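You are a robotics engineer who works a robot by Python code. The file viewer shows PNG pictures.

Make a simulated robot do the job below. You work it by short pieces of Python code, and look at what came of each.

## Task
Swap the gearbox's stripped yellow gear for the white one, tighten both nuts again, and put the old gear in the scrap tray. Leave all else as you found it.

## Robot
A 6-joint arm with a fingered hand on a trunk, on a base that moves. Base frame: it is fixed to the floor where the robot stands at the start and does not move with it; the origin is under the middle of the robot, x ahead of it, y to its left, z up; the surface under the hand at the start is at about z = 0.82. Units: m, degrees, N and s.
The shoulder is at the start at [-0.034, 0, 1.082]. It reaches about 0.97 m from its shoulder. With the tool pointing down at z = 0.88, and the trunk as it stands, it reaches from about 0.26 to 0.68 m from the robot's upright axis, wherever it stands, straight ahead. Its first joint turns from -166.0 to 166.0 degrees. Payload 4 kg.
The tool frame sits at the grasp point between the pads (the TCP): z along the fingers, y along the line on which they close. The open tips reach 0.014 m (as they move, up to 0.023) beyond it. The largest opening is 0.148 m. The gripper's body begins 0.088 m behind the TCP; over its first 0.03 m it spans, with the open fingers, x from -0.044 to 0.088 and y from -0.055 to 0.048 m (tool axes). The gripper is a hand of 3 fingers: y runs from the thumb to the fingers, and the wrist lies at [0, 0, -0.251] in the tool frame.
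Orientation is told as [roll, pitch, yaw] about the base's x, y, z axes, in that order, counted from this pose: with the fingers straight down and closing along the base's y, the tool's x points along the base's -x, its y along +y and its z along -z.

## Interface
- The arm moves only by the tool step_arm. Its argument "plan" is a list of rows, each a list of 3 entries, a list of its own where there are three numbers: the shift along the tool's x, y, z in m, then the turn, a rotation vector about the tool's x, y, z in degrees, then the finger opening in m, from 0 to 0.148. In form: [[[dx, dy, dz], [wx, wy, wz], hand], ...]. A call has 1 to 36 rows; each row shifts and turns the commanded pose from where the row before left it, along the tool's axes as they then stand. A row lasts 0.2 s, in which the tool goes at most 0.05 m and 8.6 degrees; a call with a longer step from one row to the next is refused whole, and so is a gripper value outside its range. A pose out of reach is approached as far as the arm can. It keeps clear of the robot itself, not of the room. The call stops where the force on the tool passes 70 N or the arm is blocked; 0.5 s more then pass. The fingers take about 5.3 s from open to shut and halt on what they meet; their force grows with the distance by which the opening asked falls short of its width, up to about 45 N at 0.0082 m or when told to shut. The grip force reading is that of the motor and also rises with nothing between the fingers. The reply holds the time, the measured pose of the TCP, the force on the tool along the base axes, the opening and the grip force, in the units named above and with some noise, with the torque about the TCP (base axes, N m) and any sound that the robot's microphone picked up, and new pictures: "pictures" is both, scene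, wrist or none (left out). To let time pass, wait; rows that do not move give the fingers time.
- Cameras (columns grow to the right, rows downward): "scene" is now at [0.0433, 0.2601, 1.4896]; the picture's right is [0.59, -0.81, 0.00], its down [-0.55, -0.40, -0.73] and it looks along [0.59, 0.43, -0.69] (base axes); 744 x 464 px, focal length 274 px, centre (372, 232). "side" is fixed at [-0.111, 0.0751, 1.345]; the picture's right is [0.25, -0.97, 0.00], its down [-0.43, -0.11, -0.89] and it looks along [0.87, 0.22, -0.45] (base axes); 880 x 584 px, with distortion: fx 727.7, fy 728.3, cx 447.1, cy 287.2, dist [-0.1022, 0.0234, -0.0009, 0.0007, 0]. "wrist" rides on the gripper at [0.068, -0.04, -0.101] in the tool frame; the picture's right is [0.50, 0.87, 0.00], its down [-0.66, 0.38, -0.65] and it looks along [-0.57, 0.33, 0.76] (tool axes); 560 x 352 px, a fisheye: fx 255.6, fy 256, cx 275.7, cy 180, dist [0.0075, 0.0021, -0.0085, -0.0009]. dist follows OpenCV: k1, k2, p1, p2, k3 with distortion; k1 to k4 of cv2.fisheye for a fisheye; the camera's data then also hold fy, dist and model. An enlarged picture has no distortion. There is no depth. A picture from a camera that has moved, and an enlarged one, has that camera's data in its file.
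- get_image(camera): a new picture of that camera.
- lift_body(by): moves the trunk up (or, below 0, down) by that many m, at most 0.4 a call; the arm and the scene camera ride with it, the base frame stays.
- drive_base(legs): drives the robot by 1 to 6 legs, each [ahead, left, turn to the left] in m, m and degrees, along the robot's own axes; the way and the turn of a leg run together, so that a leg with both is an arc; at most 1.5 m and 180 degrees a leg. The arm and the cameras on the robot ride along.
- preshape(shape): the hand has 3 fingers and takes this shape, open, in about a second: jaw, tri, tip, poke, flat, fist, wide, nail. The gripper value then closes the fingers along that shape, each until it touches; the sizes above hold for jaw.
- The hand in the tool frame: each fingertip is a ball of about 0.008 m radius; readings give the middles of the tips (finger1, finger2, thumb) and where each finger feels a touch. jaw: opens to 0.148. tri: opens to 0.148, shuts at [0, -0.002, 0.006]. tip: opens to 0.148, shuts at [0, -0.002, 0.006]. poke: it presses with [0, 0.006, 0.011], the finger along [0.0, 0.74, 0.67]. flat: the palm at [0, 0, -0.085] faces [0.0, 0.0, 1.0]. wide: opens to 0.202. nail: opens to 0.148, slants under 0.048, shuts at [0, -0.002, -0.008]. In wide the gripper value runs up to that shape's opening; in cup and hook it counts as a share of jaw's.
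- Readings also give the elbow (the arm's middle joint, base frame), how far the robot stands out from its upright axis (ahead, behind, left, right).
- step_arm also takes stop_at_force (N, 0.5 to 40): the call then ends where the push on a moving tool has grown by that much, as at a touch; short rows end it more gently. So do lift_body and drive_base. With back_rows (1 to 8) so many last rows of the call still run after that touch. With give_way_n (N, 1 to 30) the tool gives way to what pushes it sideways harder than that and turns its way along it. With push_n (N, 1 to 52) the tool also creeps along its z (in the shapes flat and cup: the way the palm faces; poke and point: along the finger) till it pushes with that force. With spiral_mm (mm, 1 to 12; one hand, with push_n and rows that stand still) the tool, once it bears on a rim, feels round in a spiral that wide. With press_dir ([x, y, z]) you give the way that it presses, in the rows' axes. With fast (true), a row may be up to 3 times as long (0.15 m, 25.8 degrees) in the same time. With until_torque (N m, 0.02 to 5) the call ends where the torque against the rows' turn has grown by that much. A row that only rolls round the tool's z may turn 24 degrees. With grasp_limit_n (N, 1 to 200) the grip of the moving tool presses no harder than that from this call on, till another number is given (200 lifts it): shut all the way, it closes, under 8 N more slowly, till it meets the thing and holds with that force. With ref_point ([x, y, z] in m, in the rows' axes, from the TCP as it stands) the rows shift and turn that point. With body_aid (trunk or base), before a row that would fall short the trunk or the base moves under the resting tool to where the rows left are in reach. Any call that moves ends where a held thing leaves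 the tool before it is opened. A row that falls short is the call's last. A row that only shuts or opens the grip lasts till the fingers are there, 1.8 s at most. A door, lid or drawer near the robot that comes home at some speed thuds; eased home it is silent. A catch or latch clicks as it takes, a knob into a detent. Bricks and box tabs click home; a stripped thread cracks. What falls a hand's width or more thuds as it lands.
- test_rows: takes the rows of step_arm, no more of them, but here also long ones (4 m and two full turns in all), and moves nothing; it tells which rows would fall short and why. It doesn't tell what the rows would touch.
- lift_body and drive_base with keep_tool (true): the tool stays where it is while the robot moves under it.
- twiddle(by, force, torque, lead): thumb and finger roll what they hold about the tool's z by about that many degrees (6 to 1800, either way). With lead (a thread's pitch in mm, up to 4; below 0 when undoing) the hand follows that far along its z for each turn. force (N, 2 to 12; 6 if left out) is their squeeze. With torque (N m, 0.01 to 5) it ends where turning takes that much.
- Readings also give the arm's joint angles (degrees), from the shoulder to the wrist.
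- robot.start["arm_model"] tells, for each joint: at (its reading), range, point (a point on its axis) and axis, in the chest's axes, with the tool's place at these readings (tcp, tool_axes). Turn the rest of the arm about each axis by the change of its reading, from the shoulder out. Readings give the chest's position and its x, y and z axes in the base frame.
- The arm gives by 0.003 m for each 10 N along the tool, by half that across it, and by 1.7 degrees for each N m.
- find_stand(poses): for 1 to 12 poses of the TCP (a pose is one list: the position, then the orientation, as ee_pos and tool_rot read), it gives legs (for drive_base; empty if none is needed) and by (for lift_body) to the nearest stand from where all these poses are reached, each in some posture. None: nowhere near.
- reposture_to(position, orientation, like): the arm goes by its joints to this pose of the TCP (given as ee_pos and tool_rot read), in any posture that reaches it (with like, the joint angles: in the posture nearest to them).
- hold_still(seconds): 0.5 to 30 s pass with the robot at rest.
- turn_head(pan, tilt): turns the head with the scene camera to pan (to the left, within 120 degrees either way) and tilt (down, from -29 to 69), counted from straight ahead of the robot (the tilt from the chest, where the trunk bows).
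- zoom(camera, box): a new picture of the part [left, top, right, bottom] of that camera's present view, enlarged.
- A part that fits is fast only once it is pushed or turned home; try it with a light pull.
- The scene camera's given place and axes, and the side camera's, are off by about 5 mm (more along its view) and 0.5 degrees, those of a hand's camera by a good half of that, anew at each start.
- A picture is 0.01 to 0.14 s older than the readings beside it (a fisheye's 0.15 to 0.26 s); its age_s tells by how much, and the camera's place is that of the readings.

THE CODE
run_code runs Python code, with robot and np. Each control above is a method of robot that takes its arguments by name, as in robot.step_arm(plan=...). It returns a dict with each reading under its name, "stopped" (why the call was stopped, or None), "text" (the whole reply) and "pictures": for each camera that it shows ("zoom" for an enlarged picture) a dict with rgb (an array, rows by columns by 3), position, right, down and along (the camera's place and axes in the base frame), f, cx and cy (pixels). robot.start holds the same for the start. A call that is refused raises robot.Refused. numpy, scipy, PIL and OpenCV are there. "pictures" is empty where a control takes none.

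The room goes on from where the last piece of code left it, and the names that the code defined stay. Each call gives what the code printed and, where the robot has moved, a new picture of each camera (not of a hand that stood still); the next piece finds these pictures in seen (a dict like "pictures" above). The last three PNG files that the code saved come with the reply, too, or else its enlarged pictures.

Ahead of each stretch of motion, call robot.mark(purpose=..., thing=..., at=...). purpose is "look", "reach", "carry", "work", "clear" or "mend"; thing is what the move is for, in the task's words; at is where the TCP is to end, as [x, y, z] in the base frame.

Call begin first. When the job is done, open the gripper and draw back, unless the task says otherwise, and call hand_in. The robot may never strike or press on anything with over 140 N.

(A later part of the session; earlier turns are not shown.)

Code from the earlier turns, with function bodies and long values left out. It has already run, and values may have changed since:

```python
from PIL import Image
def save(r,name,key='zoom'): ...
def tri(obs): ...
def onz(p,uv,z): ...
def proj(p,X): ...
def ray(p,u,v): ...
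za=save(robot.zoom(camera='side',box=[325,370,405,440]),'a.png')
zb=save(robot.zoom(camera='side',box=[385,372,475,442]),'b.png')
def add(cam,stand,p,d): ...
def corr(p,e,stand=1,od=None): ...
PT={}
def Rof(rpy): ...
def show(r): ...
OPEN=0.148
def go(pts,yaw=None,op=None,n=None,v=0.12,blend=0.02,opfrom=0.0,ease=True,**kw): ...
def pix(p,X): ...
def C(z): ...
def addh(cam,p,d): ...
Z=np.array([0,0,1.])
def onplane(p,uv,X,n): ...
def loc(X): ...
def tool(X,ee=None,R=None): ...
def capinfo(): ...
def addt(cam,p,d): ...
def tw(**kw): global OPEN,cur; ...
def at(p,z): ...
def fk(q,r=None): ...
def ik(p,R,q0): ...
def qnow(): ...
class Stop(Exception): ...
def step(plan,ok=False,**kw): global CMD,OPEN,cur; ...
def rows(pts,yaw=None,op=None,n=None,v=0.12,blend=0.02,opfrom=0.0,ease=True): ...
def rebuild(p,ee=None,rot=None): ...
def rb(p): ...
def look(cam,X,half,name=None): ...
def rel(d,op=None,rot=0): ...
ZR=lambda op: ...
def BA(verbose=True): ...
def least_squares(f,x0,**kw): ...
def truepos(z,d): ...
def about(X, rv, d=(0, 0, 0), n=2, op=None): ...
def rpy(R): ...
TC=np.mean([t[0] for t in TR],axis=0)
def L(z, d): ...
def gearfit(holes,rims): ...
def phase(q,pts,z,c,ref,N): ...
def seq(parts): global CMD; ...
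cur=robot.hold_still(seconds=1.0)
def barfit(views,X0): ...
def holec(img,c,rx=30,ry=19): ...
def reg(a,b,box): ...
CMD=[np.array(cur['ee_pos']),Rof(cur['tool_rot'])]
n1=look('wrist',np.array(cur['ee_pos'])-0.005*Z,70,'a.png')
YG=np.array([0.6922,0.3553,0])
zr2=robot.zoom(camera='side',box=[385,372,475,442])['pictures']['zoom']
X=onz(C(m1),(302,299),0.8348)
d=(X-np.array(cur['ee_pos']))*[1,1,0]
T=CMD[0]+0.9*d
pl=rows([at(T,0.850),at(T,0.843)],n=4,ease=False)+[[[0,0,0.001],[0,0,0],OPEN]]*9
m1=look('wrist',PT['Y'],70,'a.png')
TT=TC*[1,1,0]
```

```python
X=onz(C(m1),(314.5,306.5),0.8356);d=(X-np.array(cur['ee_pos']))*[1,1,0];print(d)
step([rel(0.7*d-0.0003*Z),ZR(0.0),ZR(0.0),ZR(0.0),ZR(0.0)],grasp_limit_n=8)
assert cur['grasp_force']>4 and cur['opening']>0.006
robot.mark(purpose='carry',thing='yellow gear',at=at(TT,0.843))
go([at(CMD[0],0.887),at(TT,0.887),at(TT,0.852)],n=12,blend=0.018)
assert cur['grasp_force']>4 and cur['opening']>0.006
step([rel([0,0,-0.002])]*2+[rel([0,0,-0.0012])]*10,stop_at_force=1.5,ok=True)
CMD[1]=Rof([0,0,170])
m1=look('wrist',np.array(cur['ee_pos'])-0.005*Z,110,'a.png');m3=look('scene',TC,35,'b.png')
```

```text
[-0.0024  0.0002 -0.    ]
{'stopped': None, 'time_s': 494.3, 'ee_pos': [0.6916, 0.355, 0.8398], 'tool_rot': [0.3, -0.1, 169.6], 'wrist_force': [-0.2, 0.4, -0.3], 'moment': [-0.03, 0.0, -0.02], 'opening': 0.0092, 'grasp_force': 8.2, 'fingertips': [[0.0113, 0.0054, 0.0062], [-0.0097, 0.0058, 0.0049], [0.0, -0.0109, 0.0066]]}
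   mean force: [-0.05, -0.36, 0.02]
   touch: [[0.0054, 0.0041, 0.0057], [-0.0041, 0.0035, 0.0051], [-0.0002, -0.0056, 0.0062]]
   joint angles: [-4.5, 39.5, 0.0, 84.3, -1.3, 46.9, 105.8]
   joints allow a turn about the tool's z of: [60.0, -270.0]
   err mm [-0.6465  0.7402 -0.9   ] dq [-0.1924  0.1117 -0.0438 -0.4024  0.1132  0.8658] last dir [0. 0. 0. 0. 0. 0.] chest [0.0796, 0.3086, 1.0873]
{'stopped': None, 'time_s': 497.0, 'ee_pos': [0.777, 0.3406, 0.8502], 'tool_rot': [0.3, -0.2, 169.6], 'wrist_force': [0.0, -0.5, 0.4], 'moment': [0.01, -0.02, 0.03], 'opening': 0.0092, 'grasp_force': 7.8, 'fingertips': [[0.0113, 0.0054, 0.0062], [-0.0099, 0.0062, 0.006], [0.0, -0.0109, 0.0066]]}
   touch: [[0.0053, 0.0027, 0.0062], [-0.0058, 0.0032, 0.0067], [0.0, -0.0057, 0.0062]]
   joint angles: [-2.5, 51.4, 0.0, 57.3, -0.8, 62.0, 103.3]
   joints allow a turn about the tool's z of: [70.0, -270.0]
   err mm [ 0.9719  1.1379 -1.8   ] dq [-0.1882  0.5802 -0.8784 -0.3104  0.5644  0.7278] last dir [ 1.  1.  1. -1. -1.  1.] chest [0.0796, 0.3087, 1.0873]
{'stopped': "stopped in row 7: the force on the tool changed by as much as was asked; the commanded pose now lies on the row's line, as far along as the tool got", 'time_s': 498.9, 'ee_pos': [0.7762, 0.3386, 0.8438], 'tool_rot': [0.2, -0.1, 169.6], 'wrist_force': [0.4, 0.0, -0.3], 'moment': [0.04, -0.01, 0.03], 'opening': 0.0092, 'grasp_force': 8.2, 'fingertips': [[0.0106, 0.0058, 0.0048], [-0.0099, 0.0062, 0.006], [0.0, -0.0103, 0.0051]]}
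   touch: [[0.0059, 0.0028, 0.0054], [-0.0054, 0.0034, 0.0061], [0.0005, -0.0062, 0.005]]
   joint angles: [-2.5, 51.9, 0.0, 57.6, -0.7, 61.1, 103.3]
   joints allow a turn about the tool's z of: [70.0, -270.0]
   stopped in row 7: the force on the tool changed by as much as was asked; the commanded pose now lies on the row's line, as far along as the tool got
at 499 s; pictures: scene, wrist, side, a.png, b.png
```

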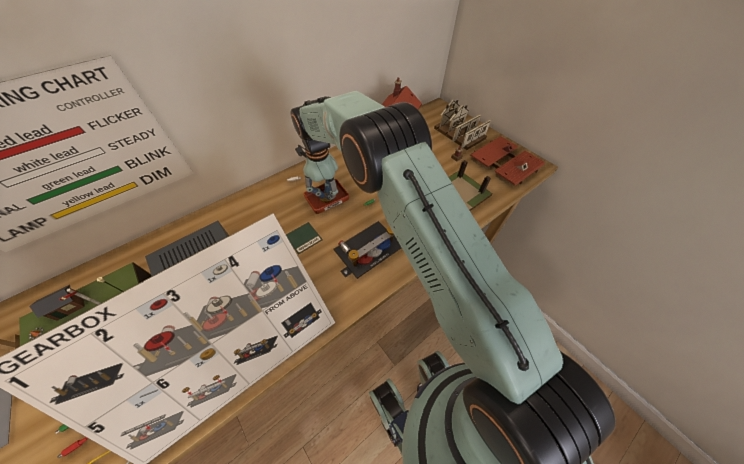

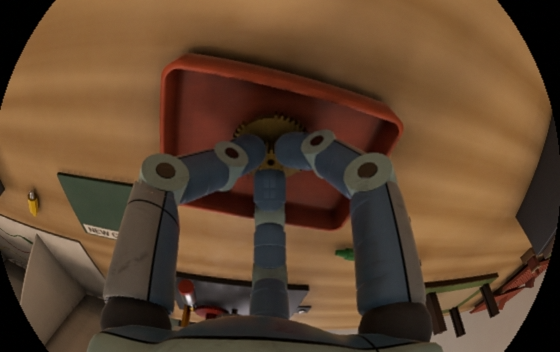

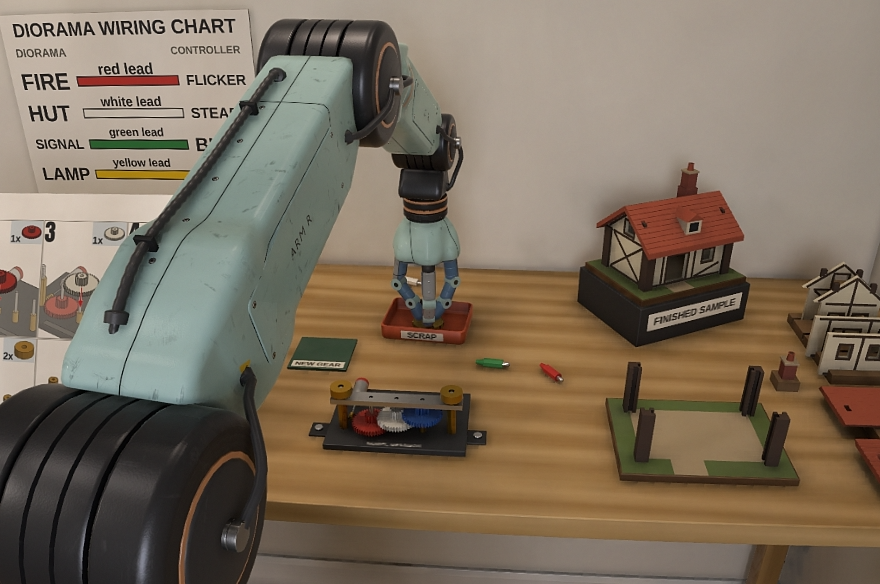

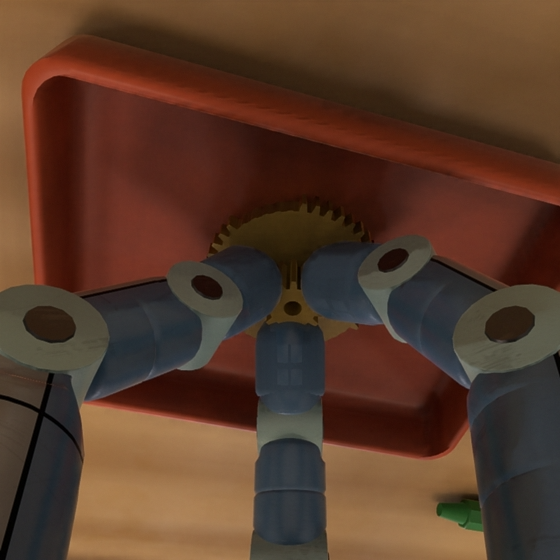

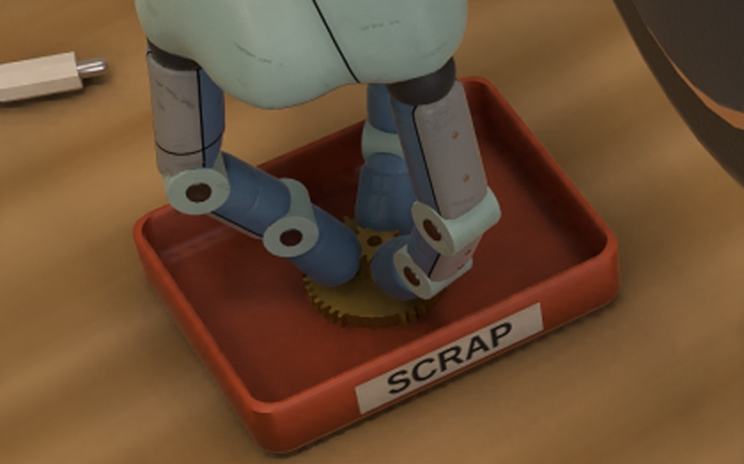

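```python
END=[0.62,0.28,1.06]
robot.mark(purpose='clear',thing='yellow gear',at=END)
step([ZR(0.018),rel([0,0,0.001],0.018),rel([0,0,0.003],0.018)])
assert cur['grasp_force']<1
go([at(CMD[0],0.92),END],op=0.1,opfrom=0.2,n=15,blend=0.04)
f1=look('side',PT['h2']-0.01*Z,85,'a.png');f2=look('scene',[0.64,0.35,0.84],85,'b.png')
zl=robot.zoom(camera='side',box=[325,370,405,440])['pictures']['zoom'];zr=robot.zoom(camera='side',box=[385,372,475,442])['pictures']['zoom']
print('nut px vs start',holec(zl['rgb'],(241,133))[:2]-holec(za['rgb'],(241,133))[:2],holec(zr['rgb'],(617,157))[:2]-holec(zb['rgb'],(617,157))[:2])
Image.fromarray(np.vstack([np.hstack([za['rgb'],zb['rgb']]),np.hstack([zl['rgb'],zr['rgb']])])).resize((1320,870)).save('c.png')
```

```text
{'stopped': None, 'time_s': 500.6, 'ee_pos': [0.7766, 0.3394, 0.8472], 'tool_rot': [0.3, -0.1, 169.6], 'wrist_force': [0.2, 0.5, -0.3], 'moment': [-0.01, 0.03, -0.02], 'opening': 0.0181, 'grasp_force': 0.0, 'fingertips': [[0.0143, 0.0083, 0.0066], [-0.0135, 0.008, 0.0065], [-0.0008, -0.0173, 0.0066]]}
   joint angles: [-2.5, 51.5, 0.0, 57.6, -0.8, 61.5, 103.4]
   joints allow a turn about the tool's z of: [70.0, -270.0]
   err mm [ 0.4  0.8 -0.6] dq [-0.1707  0.2803 -0.4718 -0.336   0.3599  0.7262] last dir [-1. -1. -1.  1.  1. -1.] chest [0.0796, 0.3086, 1.0873]
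{'stopped': None, 'time_s': 504.0, 'ee_pos': [0.6203, 0.2811, 1.0611], 'tool_rot': [0.3, -0.1, 169.6], 'wrist_force': [0.6, 0.5, 0.0], 'moment': [-0.02, 0.01, 0.0], 'opening': 0.0974, 'grasp_force': 0.1, 'fingertips': [[0.0492, 0.0289, 0.0054], [-0.0503, 0.0285, 0.006], [-0.0001, -0.0579, 0.0061]]}
   joint angles: [3.5, 13.1, 0.0, 90.9, 0.4, 66.6, 96.9]
   joints allow a turn about the tool's z of: [70.0, -270.0]
   err mm [0.3 1.1 1.1] dq [-0.2883  0.0723 -0.3045 -0.363   0.365   0.8293] last dir [ 1. -1.  1.  1.  1. -1.] chest [0.0795, 0.3087, 1.0873]
nut px vs start [0.09 0.18] [-0.08  0.28]
at 504 s; pictures: scene, wrist, side, a.png, b.png, c.png
```

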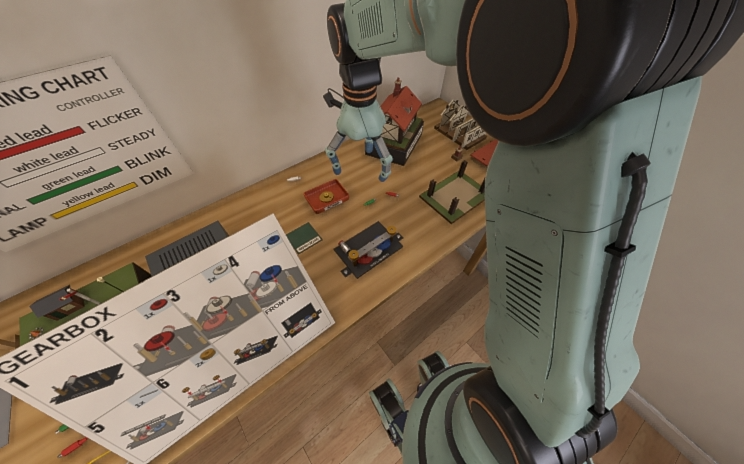

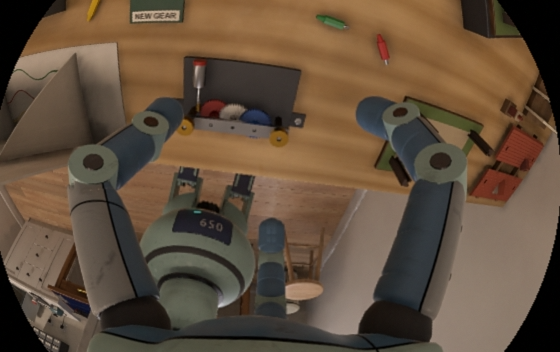

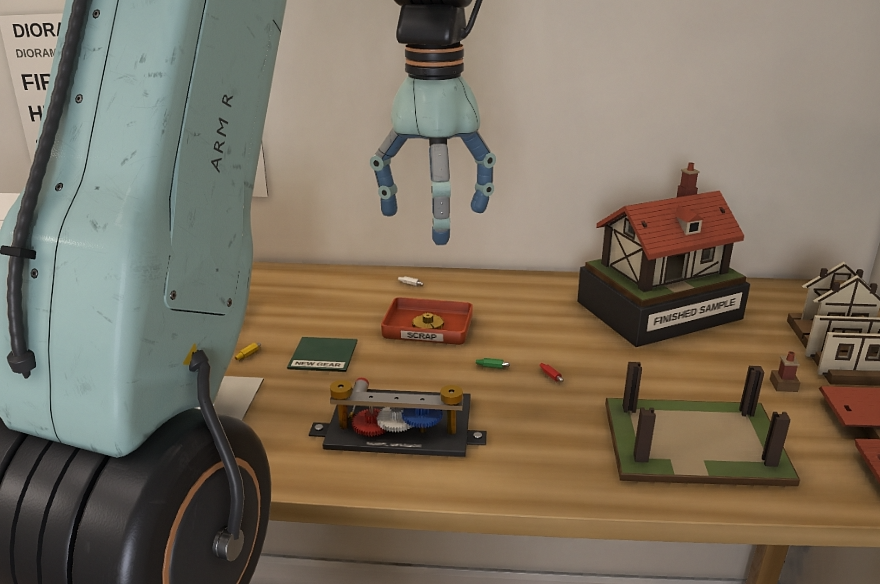

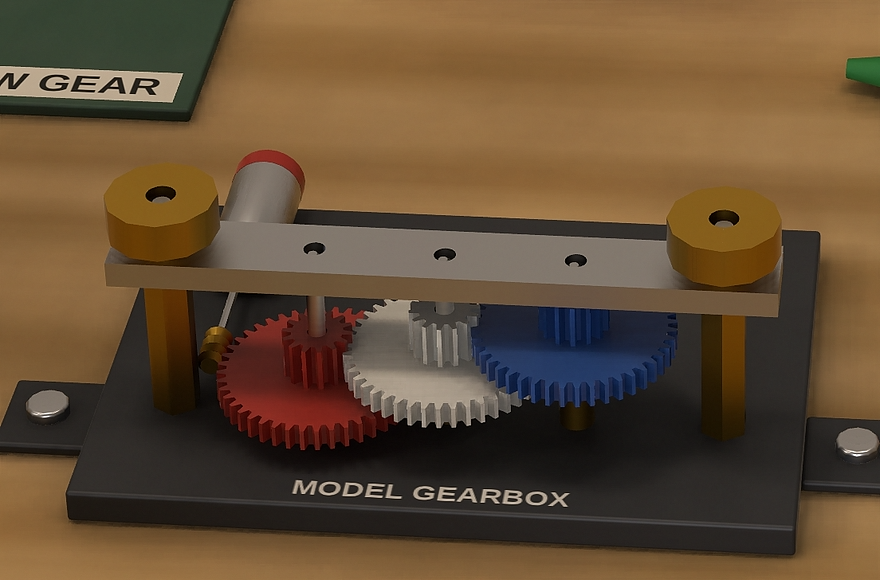

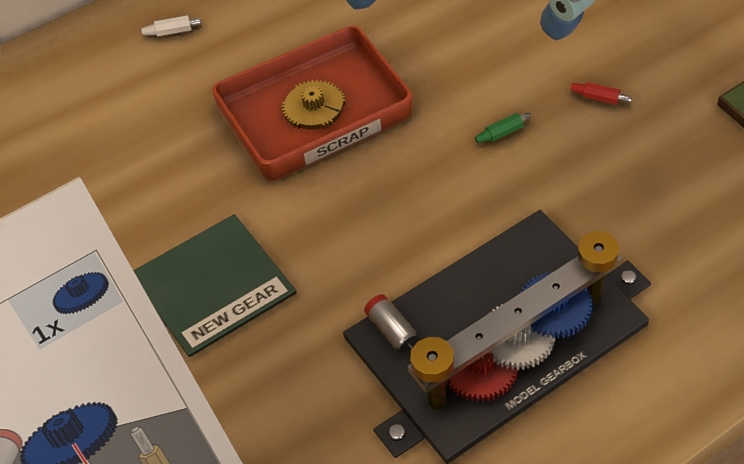

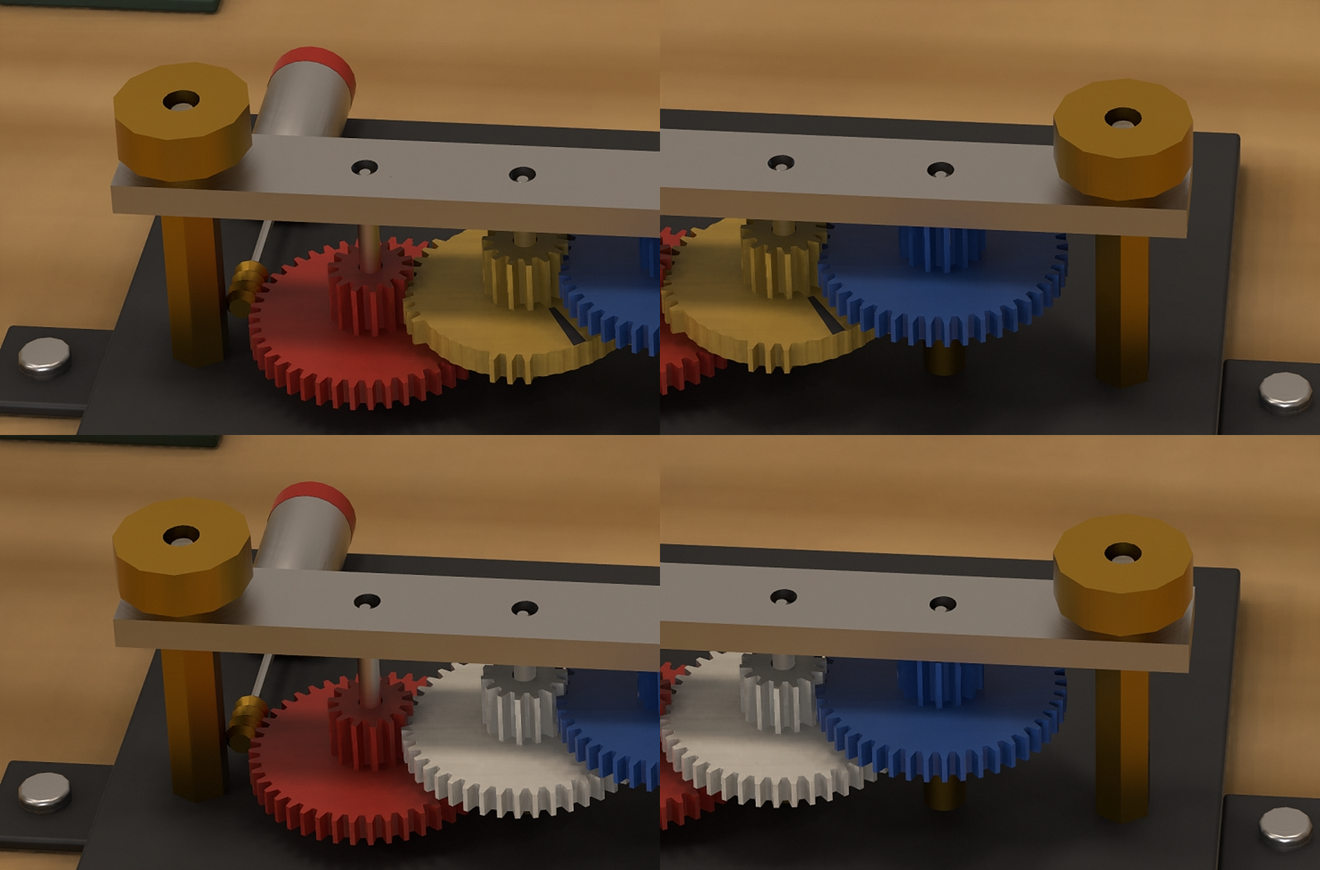

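Request:
hand_in()

```text
Handed in.
```

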